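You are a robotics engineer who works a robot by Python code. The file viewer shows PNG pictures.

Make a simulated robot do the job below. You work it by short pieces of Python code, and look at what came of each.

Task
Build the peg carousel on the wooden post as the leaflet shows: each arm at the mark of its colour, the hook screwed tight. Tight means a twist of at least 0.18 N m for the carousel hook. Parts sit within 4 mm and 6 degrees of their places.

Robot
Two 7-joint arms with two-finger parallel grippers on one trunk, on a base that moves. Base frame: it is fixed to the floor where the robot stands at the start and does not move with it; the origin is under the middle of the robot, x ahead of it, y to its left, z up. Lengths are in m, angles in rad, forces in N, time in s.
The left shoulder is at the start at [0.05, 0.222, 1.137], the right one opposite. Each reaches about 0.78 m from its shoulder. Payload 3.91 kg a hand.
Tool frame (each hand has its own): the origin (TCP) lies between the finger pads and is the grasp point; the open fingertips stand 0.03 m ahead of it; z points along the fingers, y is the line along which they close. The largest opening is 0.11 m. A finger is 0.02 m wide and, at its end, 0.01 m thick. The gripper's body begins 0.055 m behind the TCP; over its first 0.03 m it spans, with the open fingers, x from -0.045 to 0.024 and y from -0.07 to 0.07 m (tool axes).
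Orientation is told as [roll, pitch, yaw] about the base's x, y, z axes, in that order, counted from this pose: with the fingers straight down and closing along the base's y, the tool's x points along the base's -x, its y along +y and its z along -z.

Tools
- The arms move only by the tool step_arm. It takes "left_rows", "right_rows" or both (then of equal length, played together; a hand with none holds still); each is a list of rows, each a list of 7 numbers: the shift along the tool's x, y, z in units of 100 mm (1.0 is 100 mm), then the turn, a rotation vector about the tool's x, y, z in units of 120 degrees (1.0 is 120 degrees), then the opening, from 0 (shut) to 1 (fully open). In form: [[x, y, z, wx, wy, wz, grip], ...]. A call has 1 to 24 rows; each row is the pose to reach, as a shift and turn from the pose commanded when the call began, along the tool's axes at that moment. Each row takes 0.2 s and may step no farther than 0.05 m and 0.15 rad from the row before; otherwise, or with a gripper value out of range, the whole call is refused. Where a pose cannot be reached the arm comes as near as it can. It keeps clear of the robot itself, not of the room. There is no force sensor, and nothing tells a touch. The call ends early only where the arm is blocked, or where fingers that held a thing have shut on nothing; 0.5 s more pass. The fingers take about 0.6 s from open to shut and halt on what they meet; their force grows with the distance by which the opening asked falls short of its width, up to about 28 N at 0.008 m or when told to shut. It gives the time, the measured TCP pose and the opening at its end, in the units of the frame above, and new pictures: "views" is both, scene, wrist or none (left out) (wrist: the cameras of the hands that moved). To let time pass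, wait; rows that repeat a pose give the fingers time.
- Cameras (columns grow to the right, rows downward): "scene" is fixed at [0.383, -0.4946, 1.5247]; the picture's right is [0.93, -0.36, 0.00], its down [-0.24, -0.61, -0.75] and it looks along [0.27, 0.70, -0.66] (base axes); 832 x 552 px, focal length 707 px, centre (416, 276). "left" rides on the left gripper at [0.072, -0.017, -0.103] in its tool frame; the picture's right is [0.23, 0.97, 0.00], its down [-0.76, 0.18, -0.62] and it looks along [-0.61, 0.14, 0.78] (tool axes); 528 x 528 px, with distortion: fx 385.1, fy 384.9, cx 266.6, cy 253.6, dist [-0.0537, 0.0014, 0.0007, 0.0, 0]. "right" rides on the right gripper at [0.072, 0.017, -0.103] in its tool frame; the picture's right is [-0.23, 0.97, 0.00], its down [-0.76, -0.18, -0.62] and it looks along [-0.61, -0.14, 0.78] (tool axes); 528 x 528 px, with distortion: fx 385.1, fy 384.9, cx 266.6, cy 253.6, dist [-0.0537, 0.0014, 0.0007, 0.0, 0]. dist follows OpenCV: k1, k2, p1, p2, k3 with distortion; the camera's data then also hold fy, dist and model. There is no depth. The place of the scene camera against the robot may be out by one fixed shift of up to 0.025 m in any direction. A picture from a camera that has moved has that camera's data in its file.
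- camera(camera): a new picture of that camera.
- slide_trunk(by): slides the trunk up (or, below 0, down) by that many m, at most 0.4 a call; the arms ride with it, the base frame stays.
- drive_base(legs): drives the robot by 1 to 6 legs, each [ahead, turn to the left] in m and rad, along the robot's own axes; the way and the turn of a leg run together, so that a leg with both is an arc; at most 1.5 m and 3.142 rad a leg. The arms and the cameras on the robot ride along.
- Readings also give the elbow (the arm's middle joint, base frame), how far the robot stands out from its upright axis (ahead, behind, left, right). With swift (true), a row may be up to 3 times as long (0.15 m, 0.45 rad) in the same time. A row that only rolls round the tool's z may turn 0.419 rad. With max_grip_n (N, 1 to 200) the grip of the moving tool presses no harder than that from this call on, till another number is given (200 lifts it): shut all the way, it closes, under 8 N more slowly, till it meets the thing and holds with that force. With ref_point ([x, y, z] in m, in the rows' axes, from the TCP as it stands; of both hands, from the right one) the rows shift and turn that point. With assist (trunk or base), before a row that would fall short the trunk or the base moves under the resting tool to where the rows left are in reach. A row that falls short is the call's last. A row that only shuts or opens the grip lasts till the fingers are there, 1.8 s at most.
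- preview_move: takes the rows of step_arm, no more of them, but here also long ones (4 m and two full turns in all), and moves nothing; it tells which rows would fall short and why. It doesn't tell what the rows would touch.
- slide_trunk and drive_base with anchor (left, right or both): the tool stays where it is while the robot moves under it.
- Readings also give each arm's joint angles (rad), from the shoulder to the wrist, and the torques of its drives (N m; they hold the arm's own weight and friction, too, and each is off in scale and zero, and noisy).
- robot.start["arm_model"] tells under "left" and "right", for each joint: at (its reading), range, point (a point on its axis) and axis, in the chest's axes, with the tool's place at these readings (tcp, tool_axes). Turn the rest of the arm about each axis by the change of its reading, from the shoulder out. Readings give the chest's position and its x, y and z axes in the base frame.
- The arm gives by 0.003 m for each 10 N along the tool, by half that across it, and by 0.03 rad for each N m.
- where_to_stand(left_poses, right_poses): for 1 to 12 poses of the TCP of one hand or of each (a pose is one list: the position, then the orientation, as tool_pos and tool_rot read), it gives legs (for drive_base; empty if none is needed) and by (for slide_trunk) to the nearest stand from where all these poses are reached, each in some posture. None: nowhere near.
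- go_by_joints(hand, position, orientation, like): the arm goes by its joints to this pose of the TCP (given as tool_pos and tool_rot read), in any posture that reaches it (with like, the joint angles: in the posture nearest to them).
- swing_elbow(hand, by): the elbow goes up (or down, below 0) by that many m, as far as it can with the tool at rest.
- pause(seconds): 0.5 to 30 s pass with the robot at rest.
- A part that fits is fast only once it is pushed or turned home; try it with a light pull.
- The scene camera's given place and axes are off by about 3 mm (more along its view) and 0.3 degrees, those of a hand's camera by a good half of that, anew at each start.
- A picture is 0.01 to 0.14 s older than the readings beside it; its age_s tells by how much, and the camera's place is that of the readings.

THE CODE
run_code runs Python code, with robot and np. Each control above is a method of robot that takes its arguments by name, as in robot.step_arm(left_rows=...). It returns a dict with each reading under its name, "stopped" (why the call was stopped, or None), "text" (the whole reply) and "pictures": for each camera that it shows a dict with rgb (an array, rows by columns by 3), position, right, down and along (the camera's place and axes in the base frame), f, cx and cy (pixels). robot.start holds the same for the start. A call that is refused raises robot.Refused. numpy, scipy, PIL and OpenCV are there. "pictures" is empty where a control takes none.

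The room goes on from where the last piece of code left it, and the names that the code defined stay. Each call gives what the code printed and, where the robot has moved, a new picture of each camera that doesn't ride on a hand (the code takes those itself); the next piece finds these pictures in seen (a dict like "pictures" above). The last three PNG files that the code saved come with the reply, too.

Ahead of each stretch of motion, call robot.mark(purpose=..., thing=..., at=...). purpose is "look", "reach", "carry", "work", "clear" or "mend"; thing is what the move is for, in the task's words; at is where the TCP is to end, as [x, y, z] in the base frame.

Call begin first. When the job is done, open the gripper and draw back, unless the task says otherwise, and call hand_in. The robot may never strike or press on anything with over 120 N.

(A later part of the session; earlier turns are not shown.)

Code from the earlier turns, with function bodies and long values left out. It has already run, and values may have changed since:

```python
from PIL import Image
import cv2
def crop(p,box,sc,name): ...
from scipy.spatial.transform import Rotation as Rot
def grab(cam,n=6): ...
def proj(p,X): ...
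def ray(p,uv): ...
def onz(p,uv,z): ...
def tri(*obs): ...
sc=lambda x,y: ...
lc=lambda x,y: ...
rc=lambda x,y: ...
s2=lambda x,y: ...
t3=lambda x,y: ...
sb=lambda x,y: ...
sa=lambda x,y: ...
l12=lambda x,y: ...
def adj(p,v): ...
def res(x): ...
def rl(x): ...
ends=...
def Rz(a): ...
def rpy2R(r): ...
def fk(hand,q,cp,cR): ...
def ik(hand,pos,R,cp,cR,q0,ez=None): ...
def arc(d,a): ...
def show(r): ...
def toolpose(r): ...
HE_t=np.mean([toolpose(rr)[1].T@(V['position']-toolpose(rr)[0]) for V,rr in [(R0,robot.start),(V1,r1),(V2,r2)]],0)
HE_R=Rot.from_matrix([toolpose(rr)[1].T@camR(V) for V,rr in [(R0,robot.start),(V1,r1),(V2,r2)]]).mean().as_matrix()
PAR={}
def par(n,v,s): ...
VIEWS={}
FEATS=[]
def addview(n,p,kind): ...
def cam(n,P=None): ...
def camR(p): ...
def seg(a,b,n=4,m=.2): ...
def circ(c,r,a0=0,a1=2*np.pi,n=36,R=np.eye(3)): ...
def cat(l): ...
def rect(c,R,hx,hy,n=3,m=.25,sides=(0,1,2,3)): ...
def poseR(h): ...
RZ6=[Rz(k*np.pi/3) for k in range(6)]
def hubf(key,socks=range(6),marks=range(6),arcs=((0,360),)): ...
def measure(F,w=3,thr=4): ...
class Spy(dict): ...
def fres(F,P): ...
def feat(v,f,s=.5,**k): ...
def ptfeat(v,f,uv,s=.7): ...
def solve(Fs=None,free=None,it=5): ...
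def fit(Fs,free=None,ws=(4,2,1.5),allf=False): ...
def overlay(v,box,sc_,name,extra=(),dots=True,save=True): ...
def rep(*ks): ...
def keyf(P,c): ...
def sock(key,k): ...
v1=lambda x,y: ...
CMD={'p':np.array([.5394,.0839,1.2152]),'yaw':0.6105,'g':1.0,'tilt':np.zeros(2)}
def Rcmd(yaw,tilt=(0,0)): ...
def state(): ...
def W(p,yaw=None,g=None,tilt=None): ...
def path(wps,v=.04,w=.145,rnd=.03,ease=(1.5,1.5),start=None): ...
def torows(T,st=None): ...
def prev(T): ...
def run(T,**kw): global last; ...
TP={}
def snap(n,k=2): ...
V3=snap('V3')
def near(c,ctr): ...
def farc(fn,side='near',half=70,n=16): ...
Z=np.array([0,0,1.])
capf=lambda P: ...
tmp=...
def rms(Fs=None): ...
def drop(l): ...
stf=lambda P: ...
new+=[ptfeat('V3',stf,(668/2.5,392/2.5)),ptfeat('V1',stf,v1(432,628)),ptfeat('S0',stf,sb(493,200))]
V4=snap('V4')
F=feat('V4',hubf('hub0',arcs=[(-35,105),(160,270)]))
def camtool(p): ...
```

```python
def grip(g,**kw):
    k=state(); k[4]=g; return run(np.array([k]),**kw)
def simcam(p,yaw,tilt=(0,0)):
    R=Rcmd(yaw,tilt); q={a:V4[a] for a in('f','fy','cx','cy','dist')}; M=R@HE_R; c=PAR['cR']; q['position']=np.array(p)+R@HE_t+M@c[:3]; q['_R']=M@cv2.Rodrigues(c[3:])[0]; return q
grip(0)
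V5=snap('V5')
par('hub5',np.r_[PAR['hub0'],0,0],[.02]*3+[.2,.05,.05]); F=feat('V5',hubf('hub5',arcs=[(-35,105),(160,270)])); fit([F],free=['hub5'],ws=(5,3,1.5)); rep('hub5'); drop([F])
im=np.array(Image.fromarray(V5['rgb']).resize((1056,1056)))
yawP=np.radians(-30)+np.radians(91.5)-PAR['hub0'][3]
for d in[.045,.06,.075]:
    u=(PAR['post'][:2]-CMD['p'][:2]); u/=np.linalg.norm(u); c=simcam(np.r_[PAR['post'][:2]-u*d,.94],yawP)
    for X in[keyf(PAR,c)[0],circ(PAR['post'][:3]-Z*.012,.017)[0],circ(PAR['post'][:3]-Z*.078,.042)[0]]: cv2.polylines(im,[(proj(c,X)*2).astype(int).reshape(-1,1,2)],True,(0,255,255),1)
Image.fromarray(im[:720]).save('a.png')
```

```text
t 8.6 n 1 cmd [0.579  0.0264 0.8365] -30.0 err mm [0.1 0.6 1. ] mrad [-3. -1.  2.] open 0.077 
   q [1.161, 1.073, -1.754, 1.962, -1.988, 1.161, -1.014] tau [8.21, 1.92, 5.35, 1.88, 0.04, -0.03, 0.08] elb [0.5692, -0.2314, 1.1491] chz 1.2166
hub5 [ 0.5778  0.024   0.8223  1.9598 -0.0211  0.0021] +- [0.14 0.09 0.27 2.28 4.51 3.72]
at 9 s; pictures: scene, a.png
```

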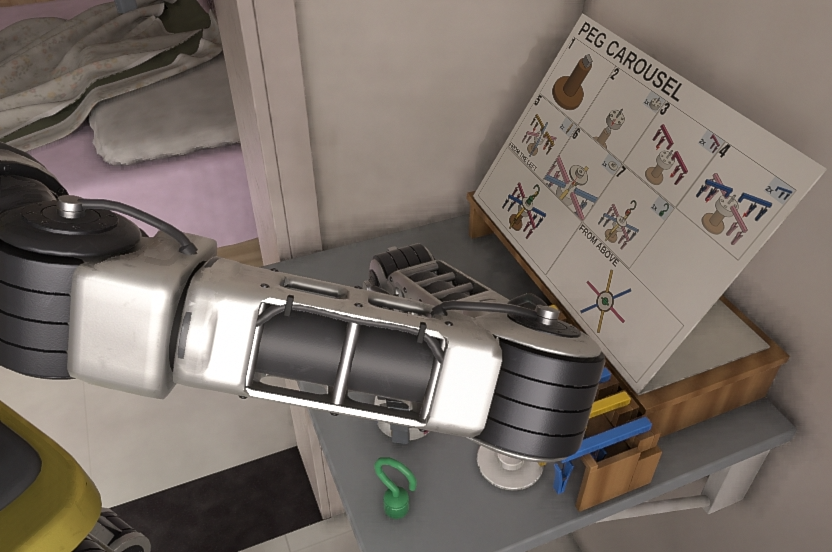

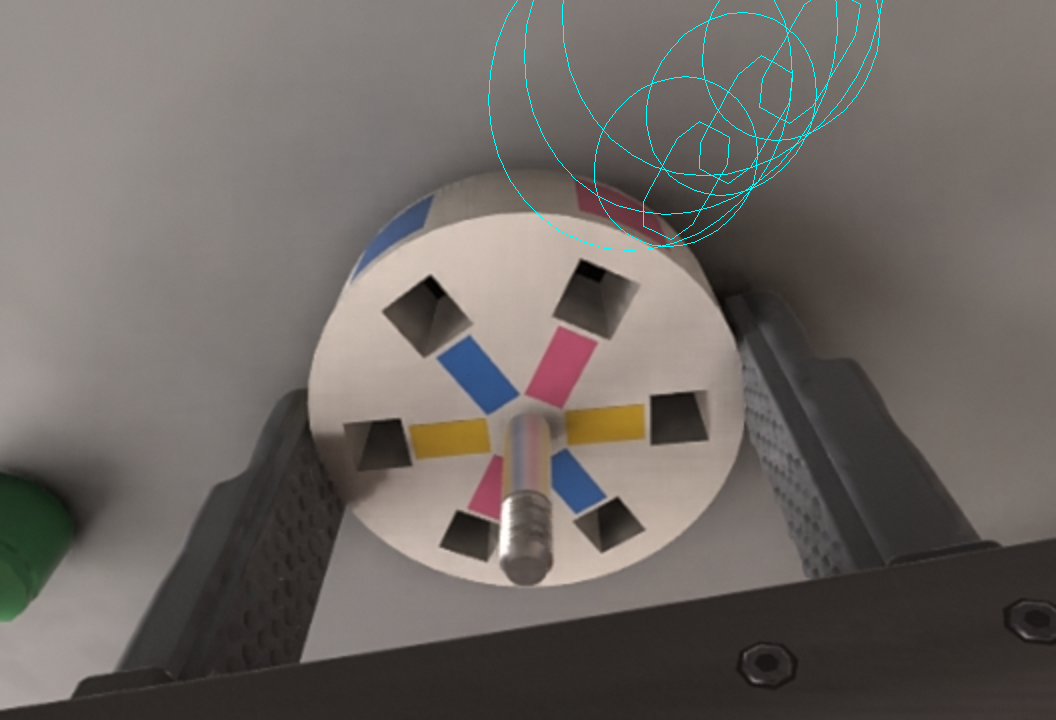

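```python
print(V4['position'],V5['position'],Rot.from_matrix(camR(V5)@camR(V4).T).as_rotvec())
robot.mark(purpose='carry',thing='hub',at=[.6386,.2312,.912])
pA=np.r_[PAR['post'][:2]-u*.056,.937]
T=path([W([.579,.0264,.925]),W(pA,yawP)],v=.035,rnd=.05); print(prev(T)); run(T)
V6=snap('V6',3)
def intool(v,key):
    c=cam(v); h=PAR[key]; return camR(c).T@(h[:3]-c['position']),camR(c).T@poseR(h)
def fromcam(c,tR):
    t,R=tR; Rw=camR(c)@R; z=Rw[:,2]; tl=np.array([-z[1],z[0]]); Ry=cv2.Rodrigues(np.r_[tl,0])[0].T@Rw; return np.r_[c['position']+camR(c)@t,np.arctan2(Ry[1,0],Ry[0,0]),tl]
par('hub6',fromcam(cam('V6'),intool('V5','hub5')),[.02]*3+[.2,.05,.05])
F6=feat('V6',hubf('hub6',marks=[0,1,2,5],arcs=[(-35,105),(160,270)])); K6=feat('V6',keyf)
overlay('V6',(120,0,480,310),4,'a.png')
```

```text
[0.5232 0.0758 0.9396] [0.5224 0.0755 0.9404] [-0.0003  0.0008  0.0016]
every row is in reach
t 10.8 n 9 cmd [0.6229 0.1774 0.937 ] -51.5 err mm [ 0.1  0.6 -0.1] mrad [ 3.  1. -1.] open 0.077 
   q [1.382, 0.661, -1.597, 1.602, -1.724, 1.429, -0.681] tau [12.93, 0.46, 6.73, 0.74, -0.05, -0.15, 0.02] elb [0.6007, -0.108, 1.1686] chz 1.2166
at 11 s; pictures: scene, a.png
```

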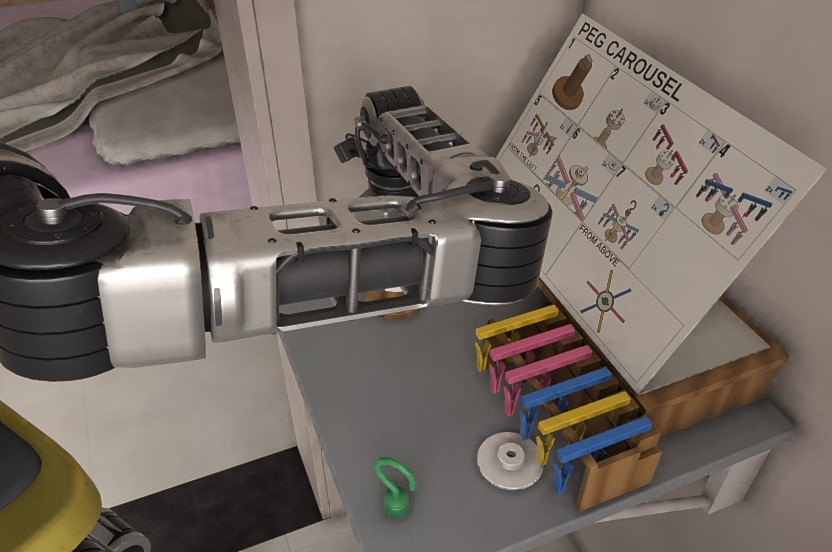

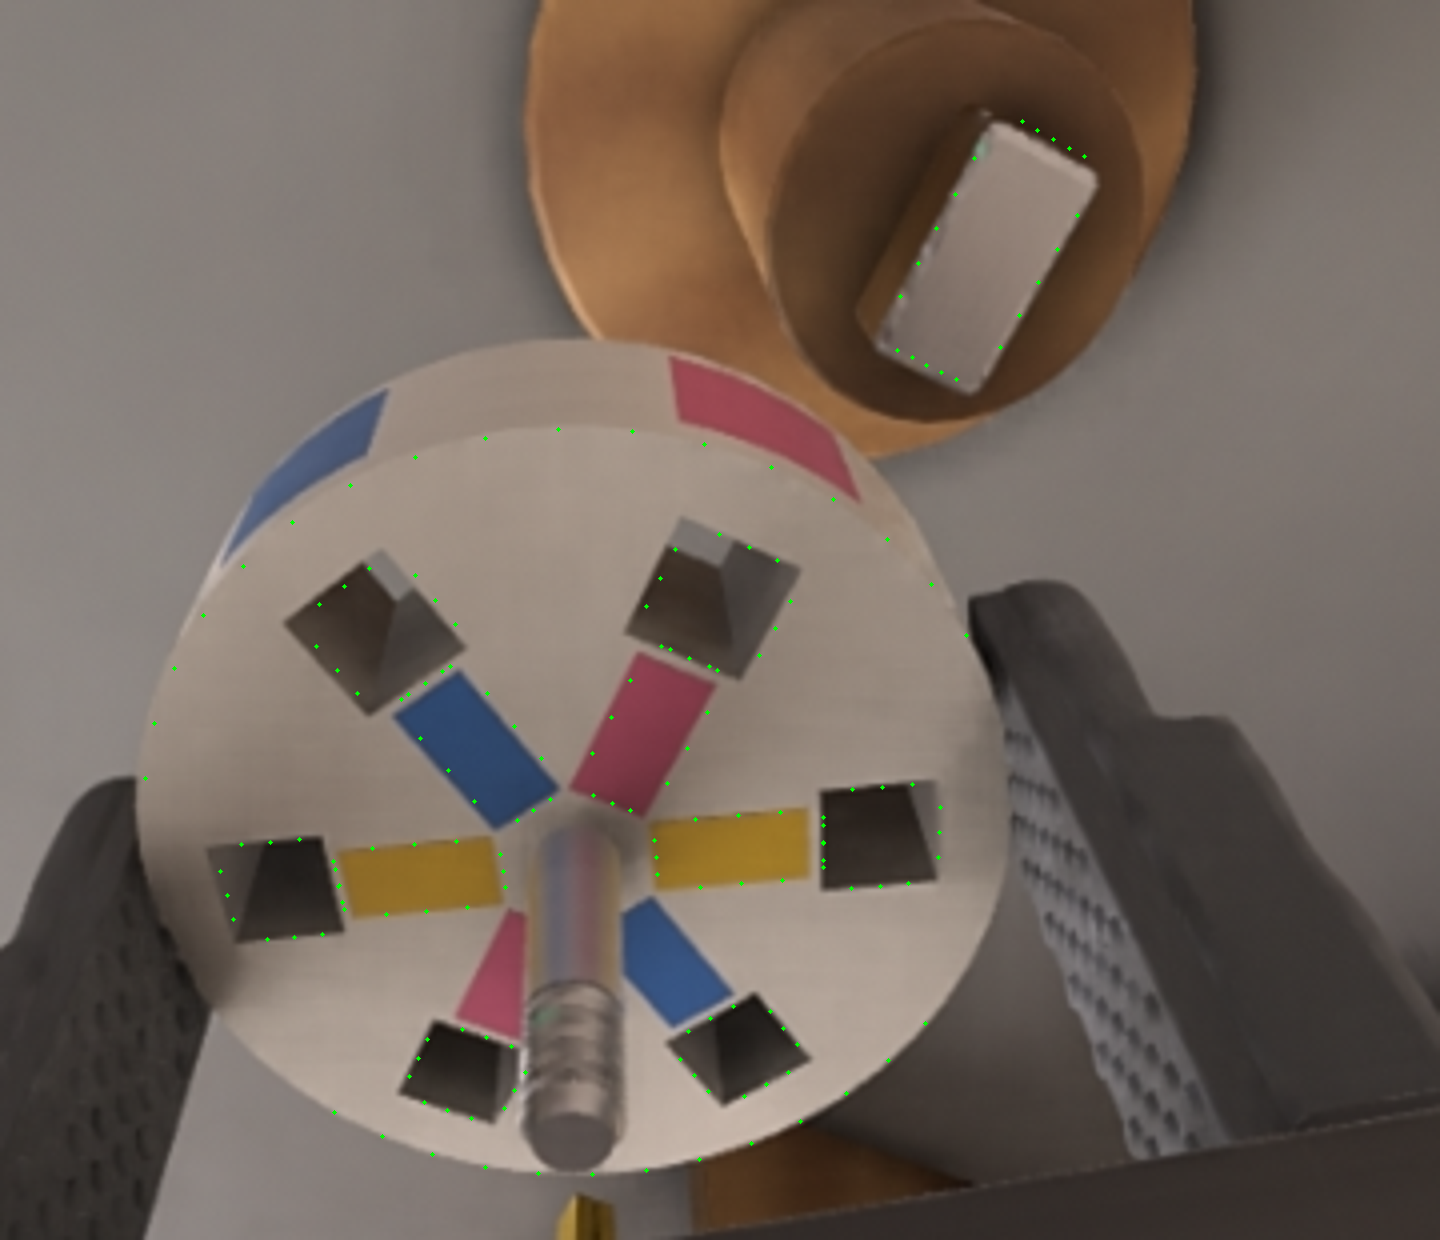

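```python
def hubf(key,socks=range(6),marks=range(6),arcs=((0,360),),n=4):
    def f(P,c):
        h=P[key]; R=poseR(h); Rh,rs,a,rm,ml,mw=P['hubd']; l=[]
        for k in socks: Rk=R@RZ6[k]; l.append(rect(h[:3]+Rk[:,0]*rs,Rk,a,a,n,.2,(0,1,3)))
        for k in marks: Rk=R@RZ6[k]; l.append(rect(h[:3]+Rk[:,0]*rm+R[:,2]*P['markz'][0],Rk,ml,mw,n,.2,(1,2,3)))
        for a0,a1 in arcs: l.append(circ(h[:3],Rh,np.radians(a0),np.radians(a1),max(2,int((a1-a0)/6)),R))
        return cat(l)
    return f
F6['f']=hubf('hub6',marks=[0,1,2,5],arcs=[(-45,-15),(90,115),(160,300)])
fit([F6],free=['hub6'],ws=(4,3,2,1.5,1.5)); rep('hub6')
PAR['postd'][4]=.076
ptop=lambda P:(P['post'][:3]-Z*P['postd'][2],P['postd'][3]); pbase=lambda P:(P['post'][:3]-Z*P['postd'][4],P['postd'][5])
c6=cam('V6')
for z in [.878,.876,.874]: print([onz(c6,(120+x/4,y/4),z)[:2].round(4) for x,y in[(767,240),(1143,200),(965,20),(930,421)]])
new=[feat('V6',farc(ptop,half=180,n=48)),feat('V1',farc(ptop,half=110,n=20),s=.7),feat('V2',farc(ptop,half=110,n=20),s=.7),feat('S0',farc(ptop,half=130,n=20),s=.7)]
fit(new,free=['postd'],ws=(4,3,2))
par('key6',[.0112,.0058],.002)
K6['f']=lambda P,c:rect(P['post'][:3],Rz(P['post'][3]),P['key6'][0],P['key6'][1],14,.12)
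fit(new+[K6],free=['post','postd','key6'],ws=(3,2))
fit(FEATS,ws=(2,1.5)); rep('hub6','hubd','post','postd','key6','tz','cR','vV6'); rms([F6,K6]+new)
overlay('V6',(120,0,480,310),4,'a.png')
print(np.degrees(PAR['post'][3]),np.degrees(PAR['hub6'][3]))
```

```text
hub6 [0.6226 0.1751 0.9241 1.594  0.0081 0.0023] +- [0.04 0.07 0.13 1.23 2.37 2.29]
[array([0.6213, 0.2221]), array([0.6525, 0.2414]), array([0.6284, 0.2466]), array([0.6454, 0.2141])]
[array([0.6217, 0.2219]), array([0.6533, 0.2414]), array([0.6289, 0.2466]), array([0.646 , 0.2137])]
[array([0.622 , 0.2216]), array([0.654 , 0.2413]), array([0.6294, 0.2467]), array([0.6467, 0.2133])]
hub6 [0.6225 0.1754 0.9238 1.5941 0.0076 0.0015] +- [0.55 0.59 1.26 2.19 2.8  2.72]
hubd [0.0392 0.0275 0.0053 0.0147 0.0076 0.0037] +- [0.08 0.06 0.02 0.04 0.03 0.02]
post [0.6381 0.2308 0.8893 1.5959] +- [0.56 0.57 1.34 6.35]
postd [0.0108 0.0056 0.0135 0.0187 0.085  0.042 ] +- [0.13 0.12 0.18 0.08 5.   5.  ]
key6 [0.0108 0.0058] +- [0.06 0.05]
tz [0.8021] +- [1.32]
cR [ 0.001  -0.001  -0.0014 -0.0003  0.0006  0.0018] +- [0.6  0.87 0.95 1.2  1.43 1.36]
vV6 [-0.      0.0001 -0.0003  0.     -0.0001  0.    ] +- [0.33 0.34 0.38 0.96 0.96 1.  ]
[('V6', 0.13), ('V6', 0.12), ('V6', 0.13), ('V1', 0.16), ('V2', 0.39), ('S0', 0.25)]
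91.43929865457523 91.33580072107158
at 11 s; pictures: a.png
```

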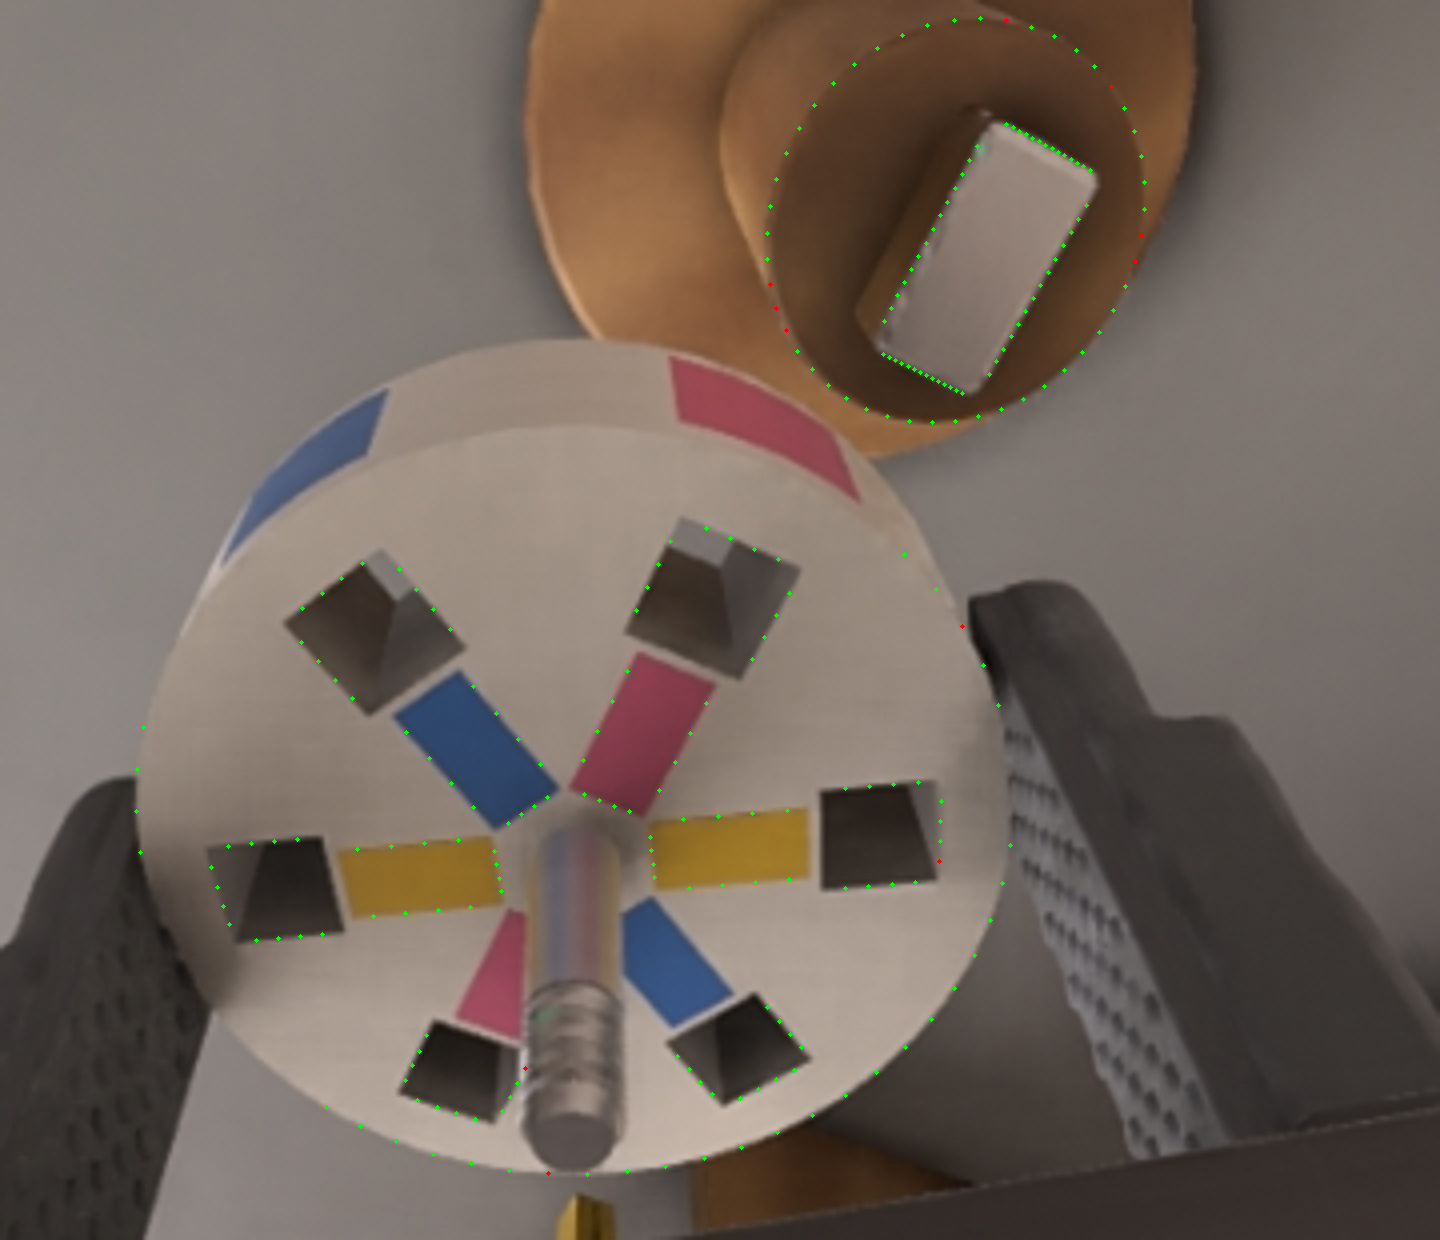

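```python
pH=CMD['p'][:2]+np.array([.0156,.0553])
T=path([W(np.r_[pH,.934]),W(np.r_[pH,.9195])],v=.018,rnd=.006,ease=(1,5)); print(T[:,:3])
run(T); V7=snap('V7')
par('hub7',fromcam(cam('V7'),intool('V6','hub6')),[.02]*3+[.2,.05,.05])
F7=feat('V7',hubf('hub7',marks=[0,1,2,5],arcs=[(-45,-15),(90,115),(160,300)])); fit([F7],free=['hub7'],ws=(4,3,2,1.5)); rep('hub7'); print(intool('V7','hub7')[0]-intool('V6','hub6')[0])
overlay('V7',(120,0,480,310),3,'a.png',extra=[circ(*pbase(PAR))[0],circ(*ptop(PAR))[0]])
```

```text
[[0.6253 0.1858 0.9365]
 [0.6301 0.2026 0.9356]
 [0.6343 0.2177 0.9348]
 [0.6376 0.2294 0.9338]
 [0.6385 0.2327 0.9265]
 [0.6385 0.2327 0.9212]
 [0.6385 0.2327 0.9195]]
t 12.5 n 7 cmd [0.6385 0.2327 0.9195] -51.5 err mm [ 0.1 -0.5 -0.7] mrad [3. 1. 2.] open 0.077 
   q [1.36, 0.459, -1.595, 1.311, -1.723, 1.405, -0.77] tau [14.3, 0.22, 6.39, 0.35, 0.14, -0.14, 0.07] elb [0.5907, -0.0514, 1.1601] chz 1.2166
hub7 [0.6386 0.2312 0.9049 1.5972 0.0062 0.0024] +- [0.04 0.07 0.12 1.2  2.32 2.28]
[ 0. -0. -0.]
at 13 s; pictures: scene, a.png
```

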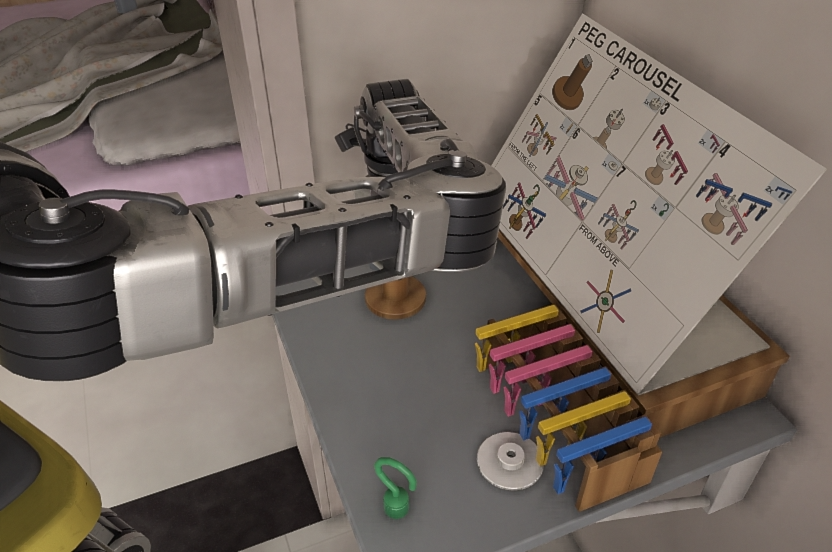

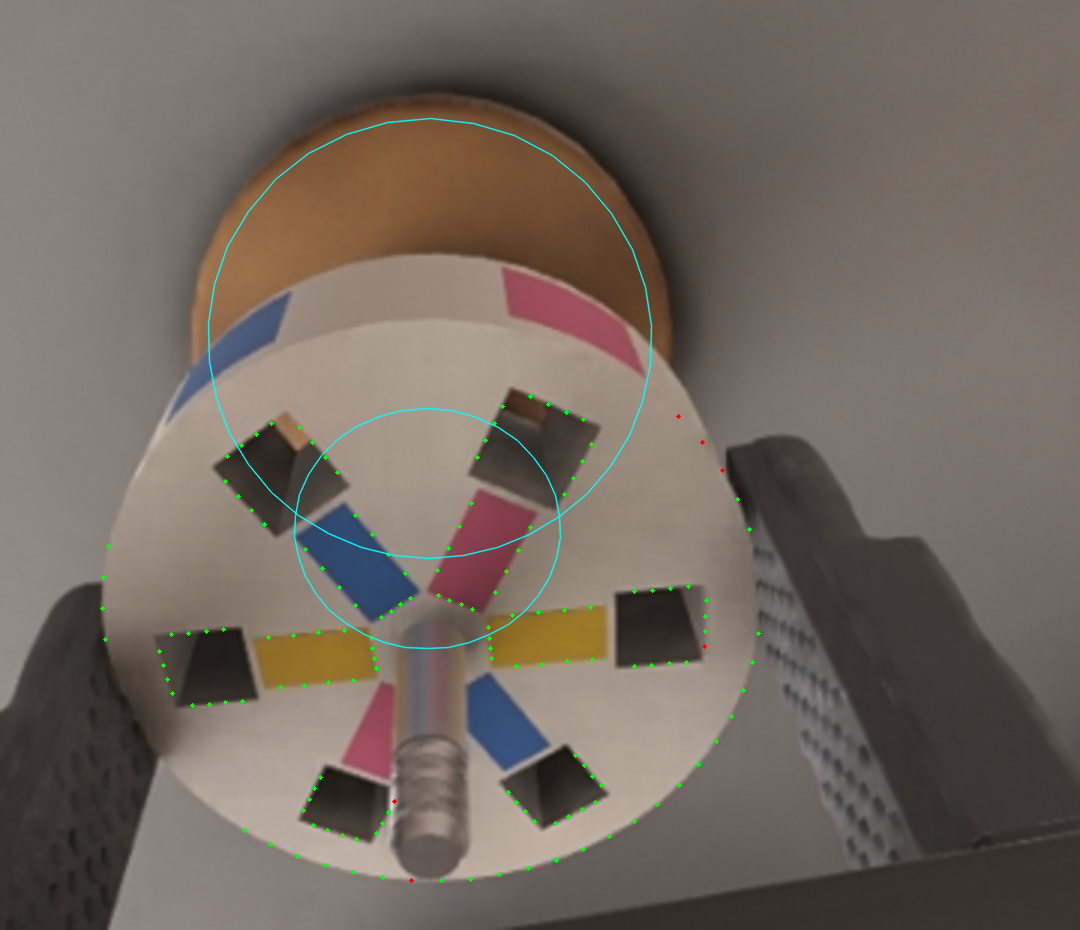

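```python
def jac(r):
    q=np.array(r['right_joint angles']); cp=np.array(r['chest position']); cR=np.array(r['chest axes']).T; p,R,_=fk('right',q,cp,cR); J=[]
    for i in range(7):
        q2=q.copy(); q2[i]+=1e-5; p2,R2,_=fk('right',q2,cp,cR); J.append(np.r_[p2-p,Rot.from_matrix(R2@R.T).as_rotvec()]/1e-5)
    return np.array(J).T
def force(r,r0):
    J=jac(r); d=np.array(r['right_joint torques'])-np.array(r0['right_joint torques']); w=1/np.array([.6,.6,.3,.3,.08,.08,.06])
    return -np.linalg.lstsq(J[:3].T*w[:,None],d*w,rcond=None)[0].round(1)
r0=last
robot.mark(purpose='work',thing='hub',at=[*map(float,pH),.9065])
run(path([W(np.r_[pH,.9058])],v=.005,ease=(1,2))); print('F',force(last,r0)); V8=snap('V8')
par('hub8',fromcam(cam('V8'),intool('V6','hub6')),[.02]*3+[.2,.05,.05])
F8=feat('V8',hubf('hub8',marks=[0,1,2,5],arcs=[(-45,-15),(90,115),(160,300)])); fit([F8],free=['hub8'],ws=(4,3,2,1.5)); rep('hub8'); print((intool('V8','hub8')[0]-intool('V6','hub6')[0])*1e3)
overlay('V8',(120,0,480,310),2,'a.png')
```

```text
t 13.6 n 5 cmd [0.6385 0.2327 0.9058] -51.5 err mm [0.7 0.3 6.2] mrad [ 1. -1. -2.] open 0.077 
   q [1.347, 0.449, -1.6, 1.29, -1.731, 1.396, -0.773] tau [9.32, -1.45, 3.29, 0.18, 0.23, -0.77, 0.07] elb [0.594, -0.0488, 1.155] chz 1.2173
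F [ 0.2 -3.4 12.9]
hub8 [ 0.6378  0.2307  0.8984  1.5938 -0.0008  0.0005] +- [0.04 0.07 0.12 1.2  2.33 2.26]
[-0.0024 -0.0062  0.0404]
at 14 s; pictures: scene, a.png
```

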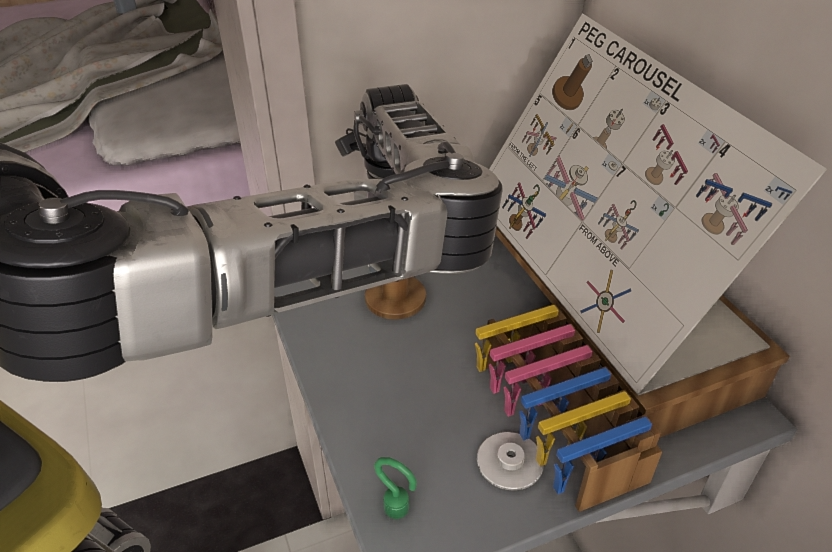

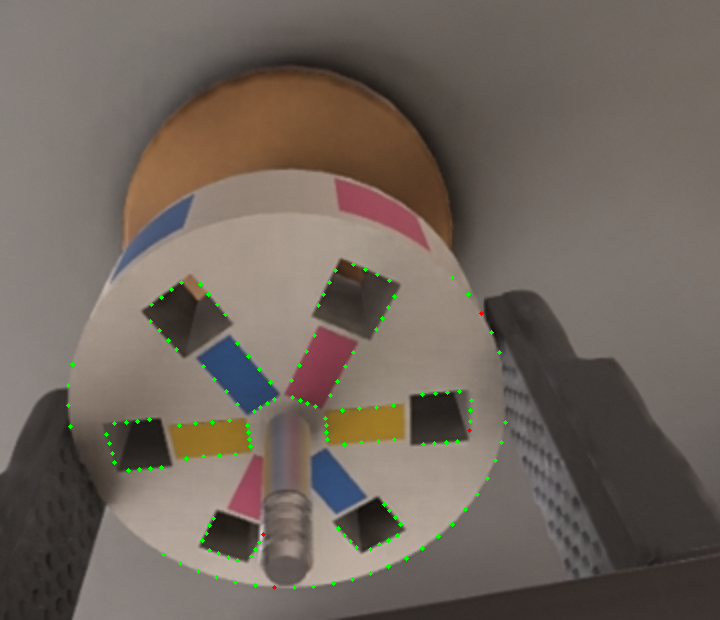

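```python
run(path([W(np.r_[pH,.9015])],v=.005,ease=(1,1))); print('F',force(last,r0)); V9=snap('V9',1)
run(path([W(np.r_[pH,.9145])],v=.007,ease=(1,1))); print('F',force(last,r0)); V10=snap('V10',1)
print(V7['position'],V8['position'],V9['position'],V10['position'])
Image.fromarray(np.hstack([V['rgb'][0:200,140:400] for V in(V8,V9,V10)])).resize((1560,400),Image.BICUBIC).save('a.png')
```

```text
t 14.2 n 2 cmd [0.6385 0.2327 0.9015] -51.5 err mm [ 0.7  0.3 10.4] mrad [-2. -1. -3.] open 0.077 
   q [1.346, 0.447, -1.6, 1.285, -1.73, 1.396, -0.777] tau [5.45, -1.09, 2.21, -0.02, 0.03, -1.28, 0.08] elb [0.5939, -0.0482, 1.1527] chz 1.2174
F [-1.  -5.9 20.4]
t 15.2 n 3 cmd [0.6385 0.2327 0.9145] -51.5 err mm [ 0.4 -0.7 -0.1] mrad [-3.  0. -1.] open 0.077 
   q [1.351, 0.454, -1.599, 1.302, -1.73, 1.398, -0.768] tau [14.59, 0.74, 6.21, 1.43, 0.1, -0.08, 0.07] elb [0.5938, -0.0497, 1.1533] chz 1.2175
F [ 0.3  0.3 -0.5]
[0.6066 0.2979 1.022 ] [0.6059 0.2982 1.0152] [0.606  0.2982 1.0152] [0.6059 0.2984 1.0182]
at 15 s; pictures: scene, a.png
```

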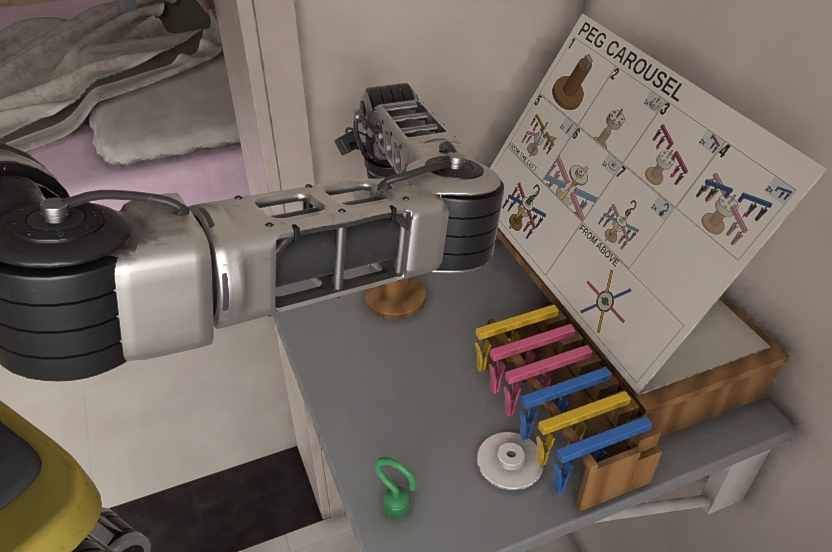

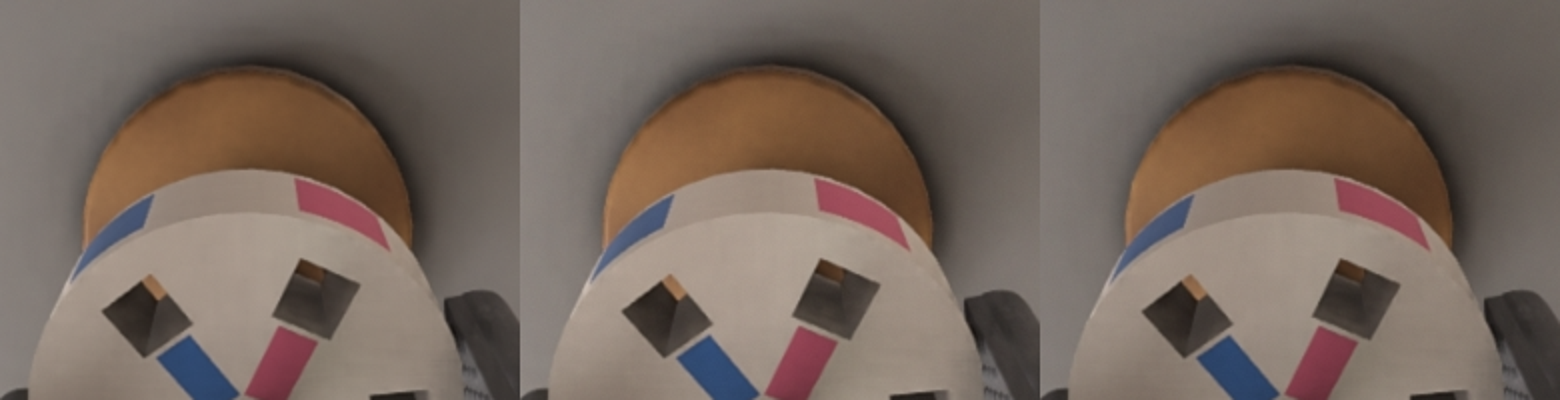

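```python
chroma=lambda pr:(pr[...,:1]-pr[...,2:])/(pr.sum(-1,keepdims=True)+1)*400
par('pb',[.045,.802],.004)
pbot=lambda P:(np.r_[P['post'][:2],P['pb'][1]],P['pb'][0])
new=[feat(v,farc(pbot,half=70,n=24),s=.6,ch=chroma) for v in['S0','V1','V2','V7','V8']]
fit(new,free=['pb'],ws=(3,2)); rep('pb'); rms(new)
for v in['V7','V8','V9','V10']:
    par('tmp',[0,0,0],.01); c8=cam(v)
    F=feat(v,farc(lambda P:(pbot(P)[0]+P['tmp'],P['pb'][0]),half=80,n=120),ch=chroma); fit([F],free=['tmp'],ws=(3,2)); drop([F]); print(v,(pbot(PAR)[0]+PAR['tmp']-c8['position'])*1e3,PAR['tmp']*1e3)
drop(new)
par('hubh',[.022],.005); F=feat('V6',lambda P,c:circ(P['hub6'][:3]-poseR(P['hub6'])[:,2]*P['hubh'][0],P['hubd'][0],np.radians(5),np.radians(60),20,poseR(P['hub6']))); fit([F],free=['hubh'],ws=(3,2)); rep('hubh'); drop([F])
```

```text
pb [0.0447 0.8012] +- [0.07 0.3 ]
[('S0', 0.19), ('V1', 0.37), ('V2', 0.13), ('V7', 0.52), ('V8', 1.07)]
V7 [  31.3515  -67.9587 -210.7874] [ 0.0824  1.0953 10.4965]
V8 [  31.2264  -68.7928 -203.2452] [-0.7363  0.5631 11.228 ]
V9 [  31.1577  -68.6731 -203.2331] [-0.7037  0.6824 11.2409]
V10 [  31.7641  -68.443  -204.9115] [-0.1984  1.1119 12.5655]
hubh [0.0237] +- [0.18]
at 15 s; pictures: none, as the robot has not moved
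```

```python
def boxedges(c,ctr,R,h,n=(14,3,3),m=.12,keep=None):
    d=R.T@(c['position']-ctr); l=[]
    for ax in range(3):
        o=[a for a in range(3) if a!=ax]
        for s0 in(-1,1):
            for s1 in(-1,1):
                v0=d[o[0]]*s0>h[o[0]]; v1_=d[o[1]]*s1>h[o[1]]
                if v0!=v1_:
                    a=np.zeros(3); a[o[0]]=s0*h[o[0]]; a[o[1]]=s1*h[o[1]]; b=a.copy(); a[ax]=-h[ax]; b[ax]=h[ax]
                    if keep is None or keep(ax,a,b): l.append(seg(ctr+R@a,ctr+R@b,n[ax],m if ax==0 else .3))
    return cat(l)
par('bard',[.113,.011,.011],.004); par('barz',[.893],.01)
# bar i: x,y of the inner (tenon) end, yaw of the direction outer end -> tenon end
def barf(i,v,keep=None):
    c0=cam(v); P0_={k:PAR[k].copy() for k in PAR}
    def geo(P):
        b=P['bar%d'%i]; d=P['bard']; R=Rz(b[2]); return np.r_[b[:2],P['barz'][0]-d[2]/2]-R[:,0]*d[0]/2,R,d/2
    ctr,R,h=geo(PAR); X,T=boxedges(c0,ctr,R,h,keep=keep); U=(X-ctr)@R/h; TT=T@R
    def f(P,c):
        ctr,R,h=geo(P); return ctr+(U*h)@R.T,TT@R.T
    return f
cS=cam('S0'); tmp=[]
v2c=lambda x,y:(x/5,70+y/5)
for i,(a,b) in enumerate(ends):
    B=onz(cS,sc(*b),.893); par('bar%d'%i,[B[0],B[1],.027],[.02,.02,.05])
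for i,uv in[(0,v2c(850,789)),(1,v2c(706,748)),(3,v2c(412,664)),(5,v2c(107,573))]:
    f=lambda P,i=i:np.r_[P['bar%d'%i][:2],P['barz']]; tmp+=[ptfeat('V2',f,uv),ptfeat('S0',f,sc(*ends[i][1]))]
BK=['bar%d'%i for i in range(6)]
solve(tmp,BK+['barz']); drop(tmp); rep('barz')
for i,(a,b) in enumerate(ends): PAR['bar%d'%i][:2]=onz(cS,sc(*b),PAR['barz'][0])[:2]
BF=[feat(v,barf(i,v),s=.8) for i in range(6) for v in('S0','V2')]
fit(BF,BK+['barz','bard'],ws=(2,1.5)); rep('barz','bard',*BK); rms(BF)
overlay('V2',(0,70,230,250),4,'b.png')
GD=.035   # TCP this far from the bar's inner end
def grasp_xy(i): b=PAR['bar%d'%i]; return b[:2]-Rz(b[2])[:2,0]*GD
run(path([W(np.r_[pH,.9095])],v=.005,ease=(1,1)))
robot.mark(purpose='clear',thing='hub',at=[*map(float,pH),1.0])
grip(.92); V11=snap('V11')
par('hub',PAR['hub8'][:4],[.01]*3+[.1]); F11=feat('V11',hubf('hub',marks=[0,1,2,5],arcs=[(-45,-15),(90,300)])); fit([F11],free=['hub'],ws=(4,3,2,1.5)); rep('hub')
g=grasp_xy(1); yawR=PAR['bar1'][2]-np.pi
T=path([W(np.r_[pH,1.0]),W(np.r_[g,.975],yawR,.26)],v=.04,rnd=.035); print(prev(T)); print(T[:6])
```

```text
barz [0.8952] +- [0.66]
barz [0.8947] +- [0.2]
bard [0.1105 0.0114 0.0098] +- [0.24 0.17 0.32]
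bar0 [0.7887 0.0444 0.0268] +- [0.32 0.29 4.48]
bar1 [0.7897 0.006  0.0245] +- [0.32 0.28 4.37]
bar2 [ 0.7904 -0.0319  0.0267] +- [0.32 0.27 4.36]
bar3 [ 0.7914 -0.0702  0.0241] +- [0.31 0.3  4.66]
bar4 [ 0.7923 -0.1083  0.0231] +- [0.3  0.29 4.34]
bar5 [ 0.7933 -0.1464  0.0229] +- [0.3  0.27 4.13]
[('S0', 0.1), ('V2', 0.22), ('S0', 0.17), ('V2', 0.17), ('S0', 0.11), ('V2', 0.09), ('S0', 0.12), ('V2', 0.16), ('S0', 0.09), ('V2', 0.14), ('S0', 0.13), ('V2', 0.25)]
t 15.9 n 3 cmd [0.6385 0.2327 0.9095] -51.5 err mm [ 0.3 -0.5  2.3] mrad [-3.  0. -1.] open 0.077 
   q [1.347, 0.45, -1.6, 1.295, -1.731, 1.396, -0.771] tau [12.24, 0.25, 5.37, 0.3, 0.05, -0.24, 0.05] elb [0.5919, -0.0482, 1.1554] chz 1.2177
t 16.5 n 1 cmd [0.6385 0.2327 0.9095] -51.5 err mm [ 1.3 -0.8 -0.3] mrad [-4.  2. -1.] open 0.1009 
   q [1.344, 0.45, -1.602, 1.293, -1.733, 1.393, -0.771] tau [13.31, 0.84, 6.09, 1.02, 0.0, -0.14, 0.04] elb [0.59, -0.0491, 1.1525] chz 1.2176
hub [0.6378 0.2314 0.8987 1.5954] +- [0.03 0.06 0.08 0.99]
every row is in reach
[[ 0.6385  0.2327  0.9224 -0.8984  0.92    0.      0.    ]
 [ 0.6385  0.2327  0.9579 -0.8984  0.92    0.      0.    ]
 [ 0.6426  0.2248  0.9904 -0.9757  0.897   0.      0.    ]
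 [ 0.6499  0.2104  0.9967 -1.1161  0.8552  0.      0.    ]
 [ 0.6573  0.196   0.996  -1.2565  0.8135  0.      0.    ]
 [ 0.6646  0.1816  0.9944 -1.397   0.7717  0.      0.    ]]
at 17 s; pictures: scene, b.png
```

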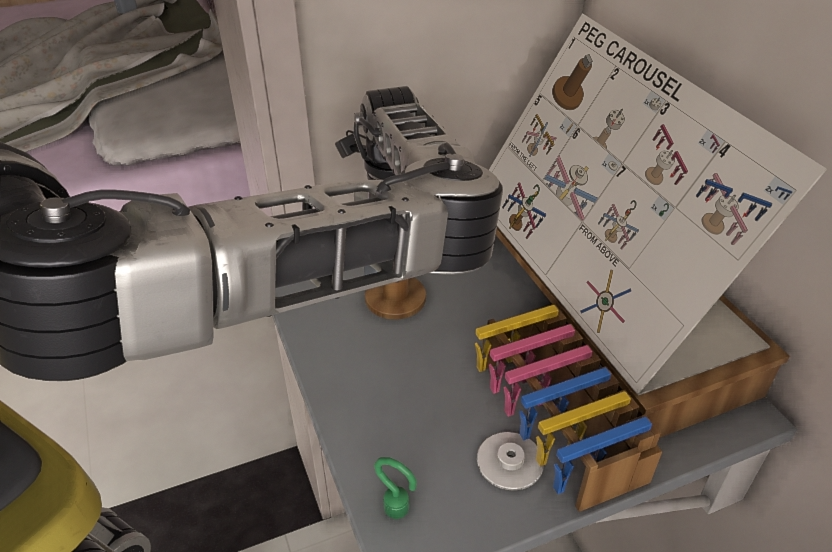

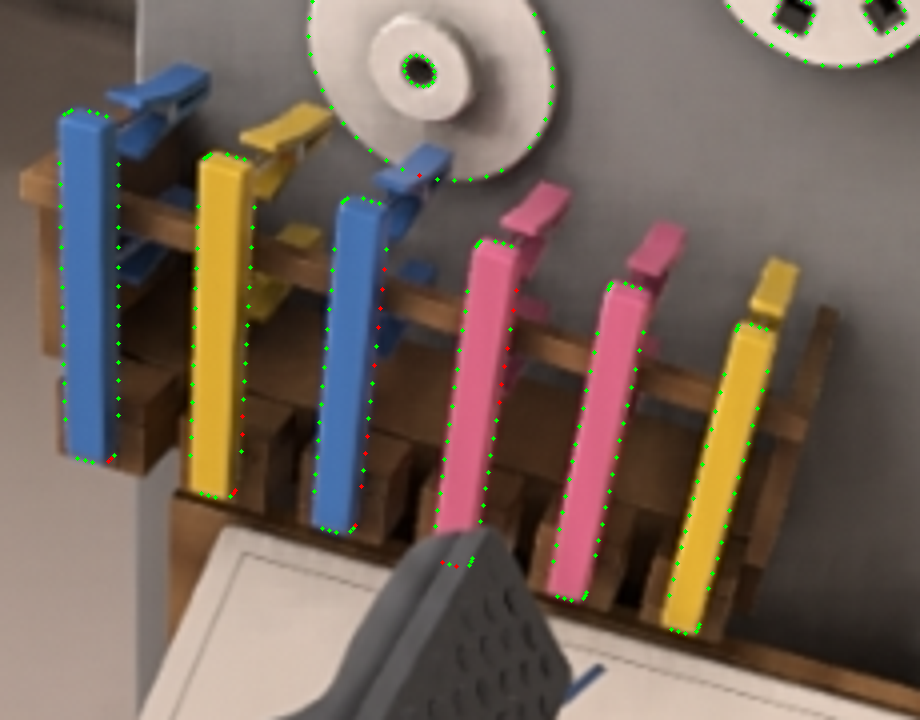

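```python
robot.mark(purpose='reach',thing='pink arm',at=[*map(float,g),.913])
T=path([W(np.r_[pH,.995]),W(np.r_[g,.962],yawR,.27)],v=.04,rnd=.035); run(T)
V12=snap('V12',3)
N12=[feat('V12',barf(i,'V12'),s=.8) for i in range(5)]
overlay('V12',(0,0,528,360),2.8,'a.png')
```

```text
t 20.8 n 19 cmd [0.7547 0.0051 0.962 ] -178.6 err mm [ 2.  -0.9 -1.2] mrad [-1.  4.  1.] open 0.031 
   q [1.367, 1.058, -1.492, 1.429, -1.653, 1.461, 0.956] tau [11.56, 2.42, 6.45, 0.54, 0.02, 0.08, 0.06] elb [0.5823, -0.2249, 1.1864] chz 1.2179
at 21 s; pictures: scene, a.png
```

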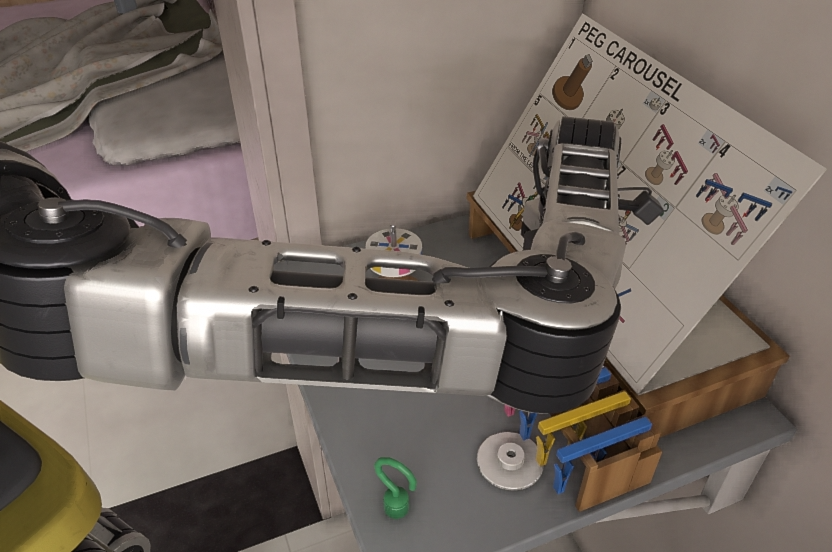

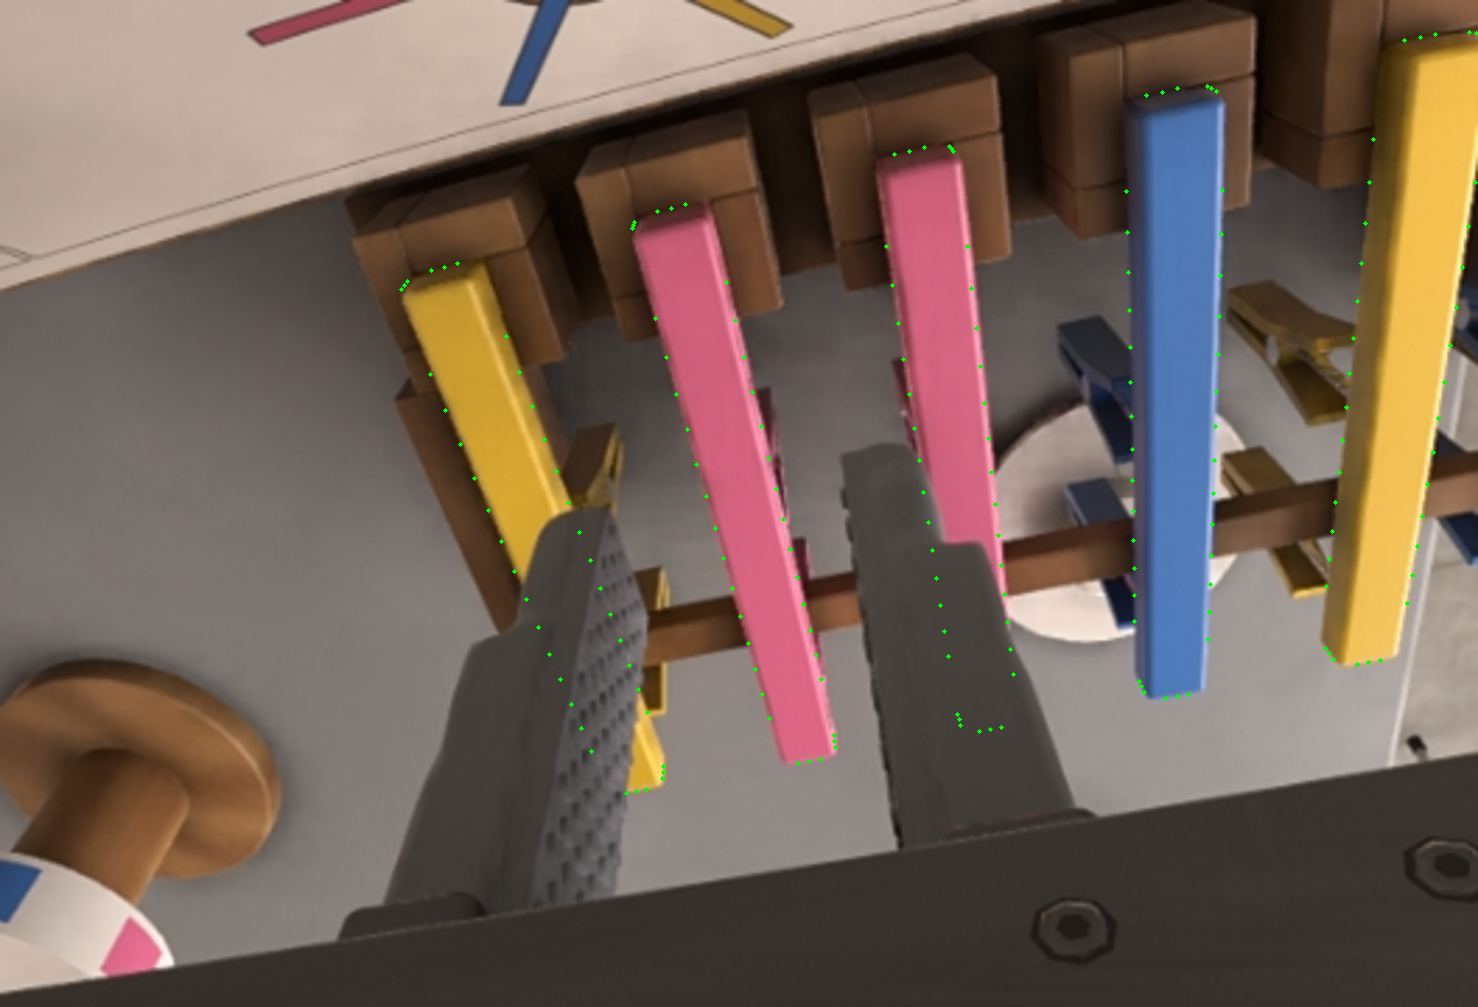

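```python
def polymask(*polys):
    from matplotlib.path import Path
    ps=[Path(np.array(p,float)) for p in polys]
    return lambda uv:~np.any([p.contains_points(uv) for p in ps],0)
def polymask(*polys):
    return lambda uv:np.array([all(cv2.pointPolygonTest(np.float32(p),(float(u[0]),float(u[1])),False)<0 for p in polys) for u in uv])
fm=polymask(np.array([(520,500),(620,495),(660,620),(630,920),(370,920)])/2.8,np.array([(830,440),(925,435),(995,535),(1090,830),(890,850)])/2.8)
for F in N12: F['mask']=fm
FEATS[:]=[F for F in FEATS if F is not F7 and F is not F8]
fit(FEATS,ws=(2,1.5)); rep('hub','hubd','post','tz','barz','bard',*BK,'cR','vV12','cap0')
for n,(st,r) in TP.items():
    R=Rcmd(st[3],st[5:]); p=VIEWS[n][0]; c=cam(n); pr,Rr=toolpose(r)
    print(n,'rd-cmd',((pr-st[:3])*1e3).round(1),'cam in cmd',(R.T@(p['position']-st[:3])*1e3).round(1),'cam in rd',(Rr.T@(p['position']-pr)*1e3).round(1),(Rot.from_matrix(R.T@camR(p)@HE_R.T).as_rotvec()*1e3).round(1))
```

```text
hub [0.6375 0.2314 0.8987 1.5952] +- [0.5  0.51 1.24 2.05]
hubd [0.0392 0.0275 0.0053 0.0146 0.0076 0.0037] +- [0.07 0.05 0.02 0.03 0.03 0.02]
post [0.6379 0.2308 0.8889 1.5953] +- [0.44 0.39 1.29 6.4 ]
tz [0.802] +- [1.28]
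barz [0.8945] +- [1.23]
bard [0.1104 0.0115 0.0097] +- [0.23 0.1  0.24]
bar0 [0.7885 0.044  0.0241] +- [0.36 0.38 3.28]
bar1 [0.7893 0.0058 0.0251] +- [0.36 0.36 2.73]
bar2 [ 0.7903 -0.0319  0.0281] +- [0.37 0.37 3.68]
bar3 [ 0.7912 -0.0704  0.0221] +- [0.38 0.39 2.81]
bar4 [ 0.792  -0.1085  0.0216] +- [0.4  0.43 2.97]
bar5 [ 0.793  -0.1465  0.0227] +- [0.48 0.49 4.38]
cR [ 0.0007 -0.0011 -0.0014  0.0001  0.001   0.0023] +- [0.38 0.79 0.91 0.92 1.15 1.26]
vV12 [ 0.      0.      0.0001 -0.0001  0.0001 -0.    ] +- [0.38 0.36 0.3  0.94 0.96 0.89]
cap0 [ 0.6667 -0.0843  0.8148] +- [0.32 0.31 1.25]
V3 rd-cmd [ 0.1 -0.5 -0.5] cam in cmd [  73.1   15.6 -103. ] cam in rd [  73.5   15.9 -103.5] [ 2.2 -1.6  1.3]
V4 rd-cmd [ 0.  -0.1 -1.4] cam in cmd [  73.    14.9 -103.1] cam in rd [  72.9   14.6 -104.7] [ 1.9 -0.6 -0.5]
V5 rd-cmd [0.1 0.6 1. ] cam in cmd [  73.6   14.2 -103.9] cam in rd [  73.1   13.6 -103.1] [ 2.6 -0.  -2. ]
V6 rd-cmd [ 0.1  0.6 -0.1] cam in cmd [  70.5   14.9 -104.3] cam in rd [  70.4   14.6 -104.2] [-2.8  5.4  1. ]
V7 rd-cmd [ 0.1 -0.5 -0.7] cam in cmd [  70.9   15.6 -102.5] cam in rd [  71.6   16.2 -103. ] [-2.   4.3 -2.2]
V8 rd-cmd [0.7 0.3 6.2] cam in cmd [  71.6   15.3 -109.4] cam in rd [  71.8   14.5 -103.2] [ 1.  -0.4  1.2]
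V9 rd-cmd [ 0.7  0.3 10.4] cam in cmd [  71.5   15.3 -113.7] cam in rd [  71.5   14.5 -103.4] [ 0.8 -0.1  1.9]
V10 rd-cmd [ 0.4 -0.7 -0.1] cam in cmd [  71.7   15.4 -103.7] cam in rd [  72.3   15.3 -104. ] [-0.9  0.4  1.5]
V11 rd-cmd [ 1.3 -0.8 -0.3] cam in cmd [  72.    15.7 -103.5] cam in rd [  73.2   14.8 -104. ] [1.8 0.8 1. ]
V12 rd-cmd [ 2.  -0.9 -1.2] cam in cmd [  73.2   19.6 -102.9] cam in rd [  70.8   18.8 -104.4] [-0.8 -3.3 -0.8]
at 21 s; pictures: none, as the robot has not moved
```

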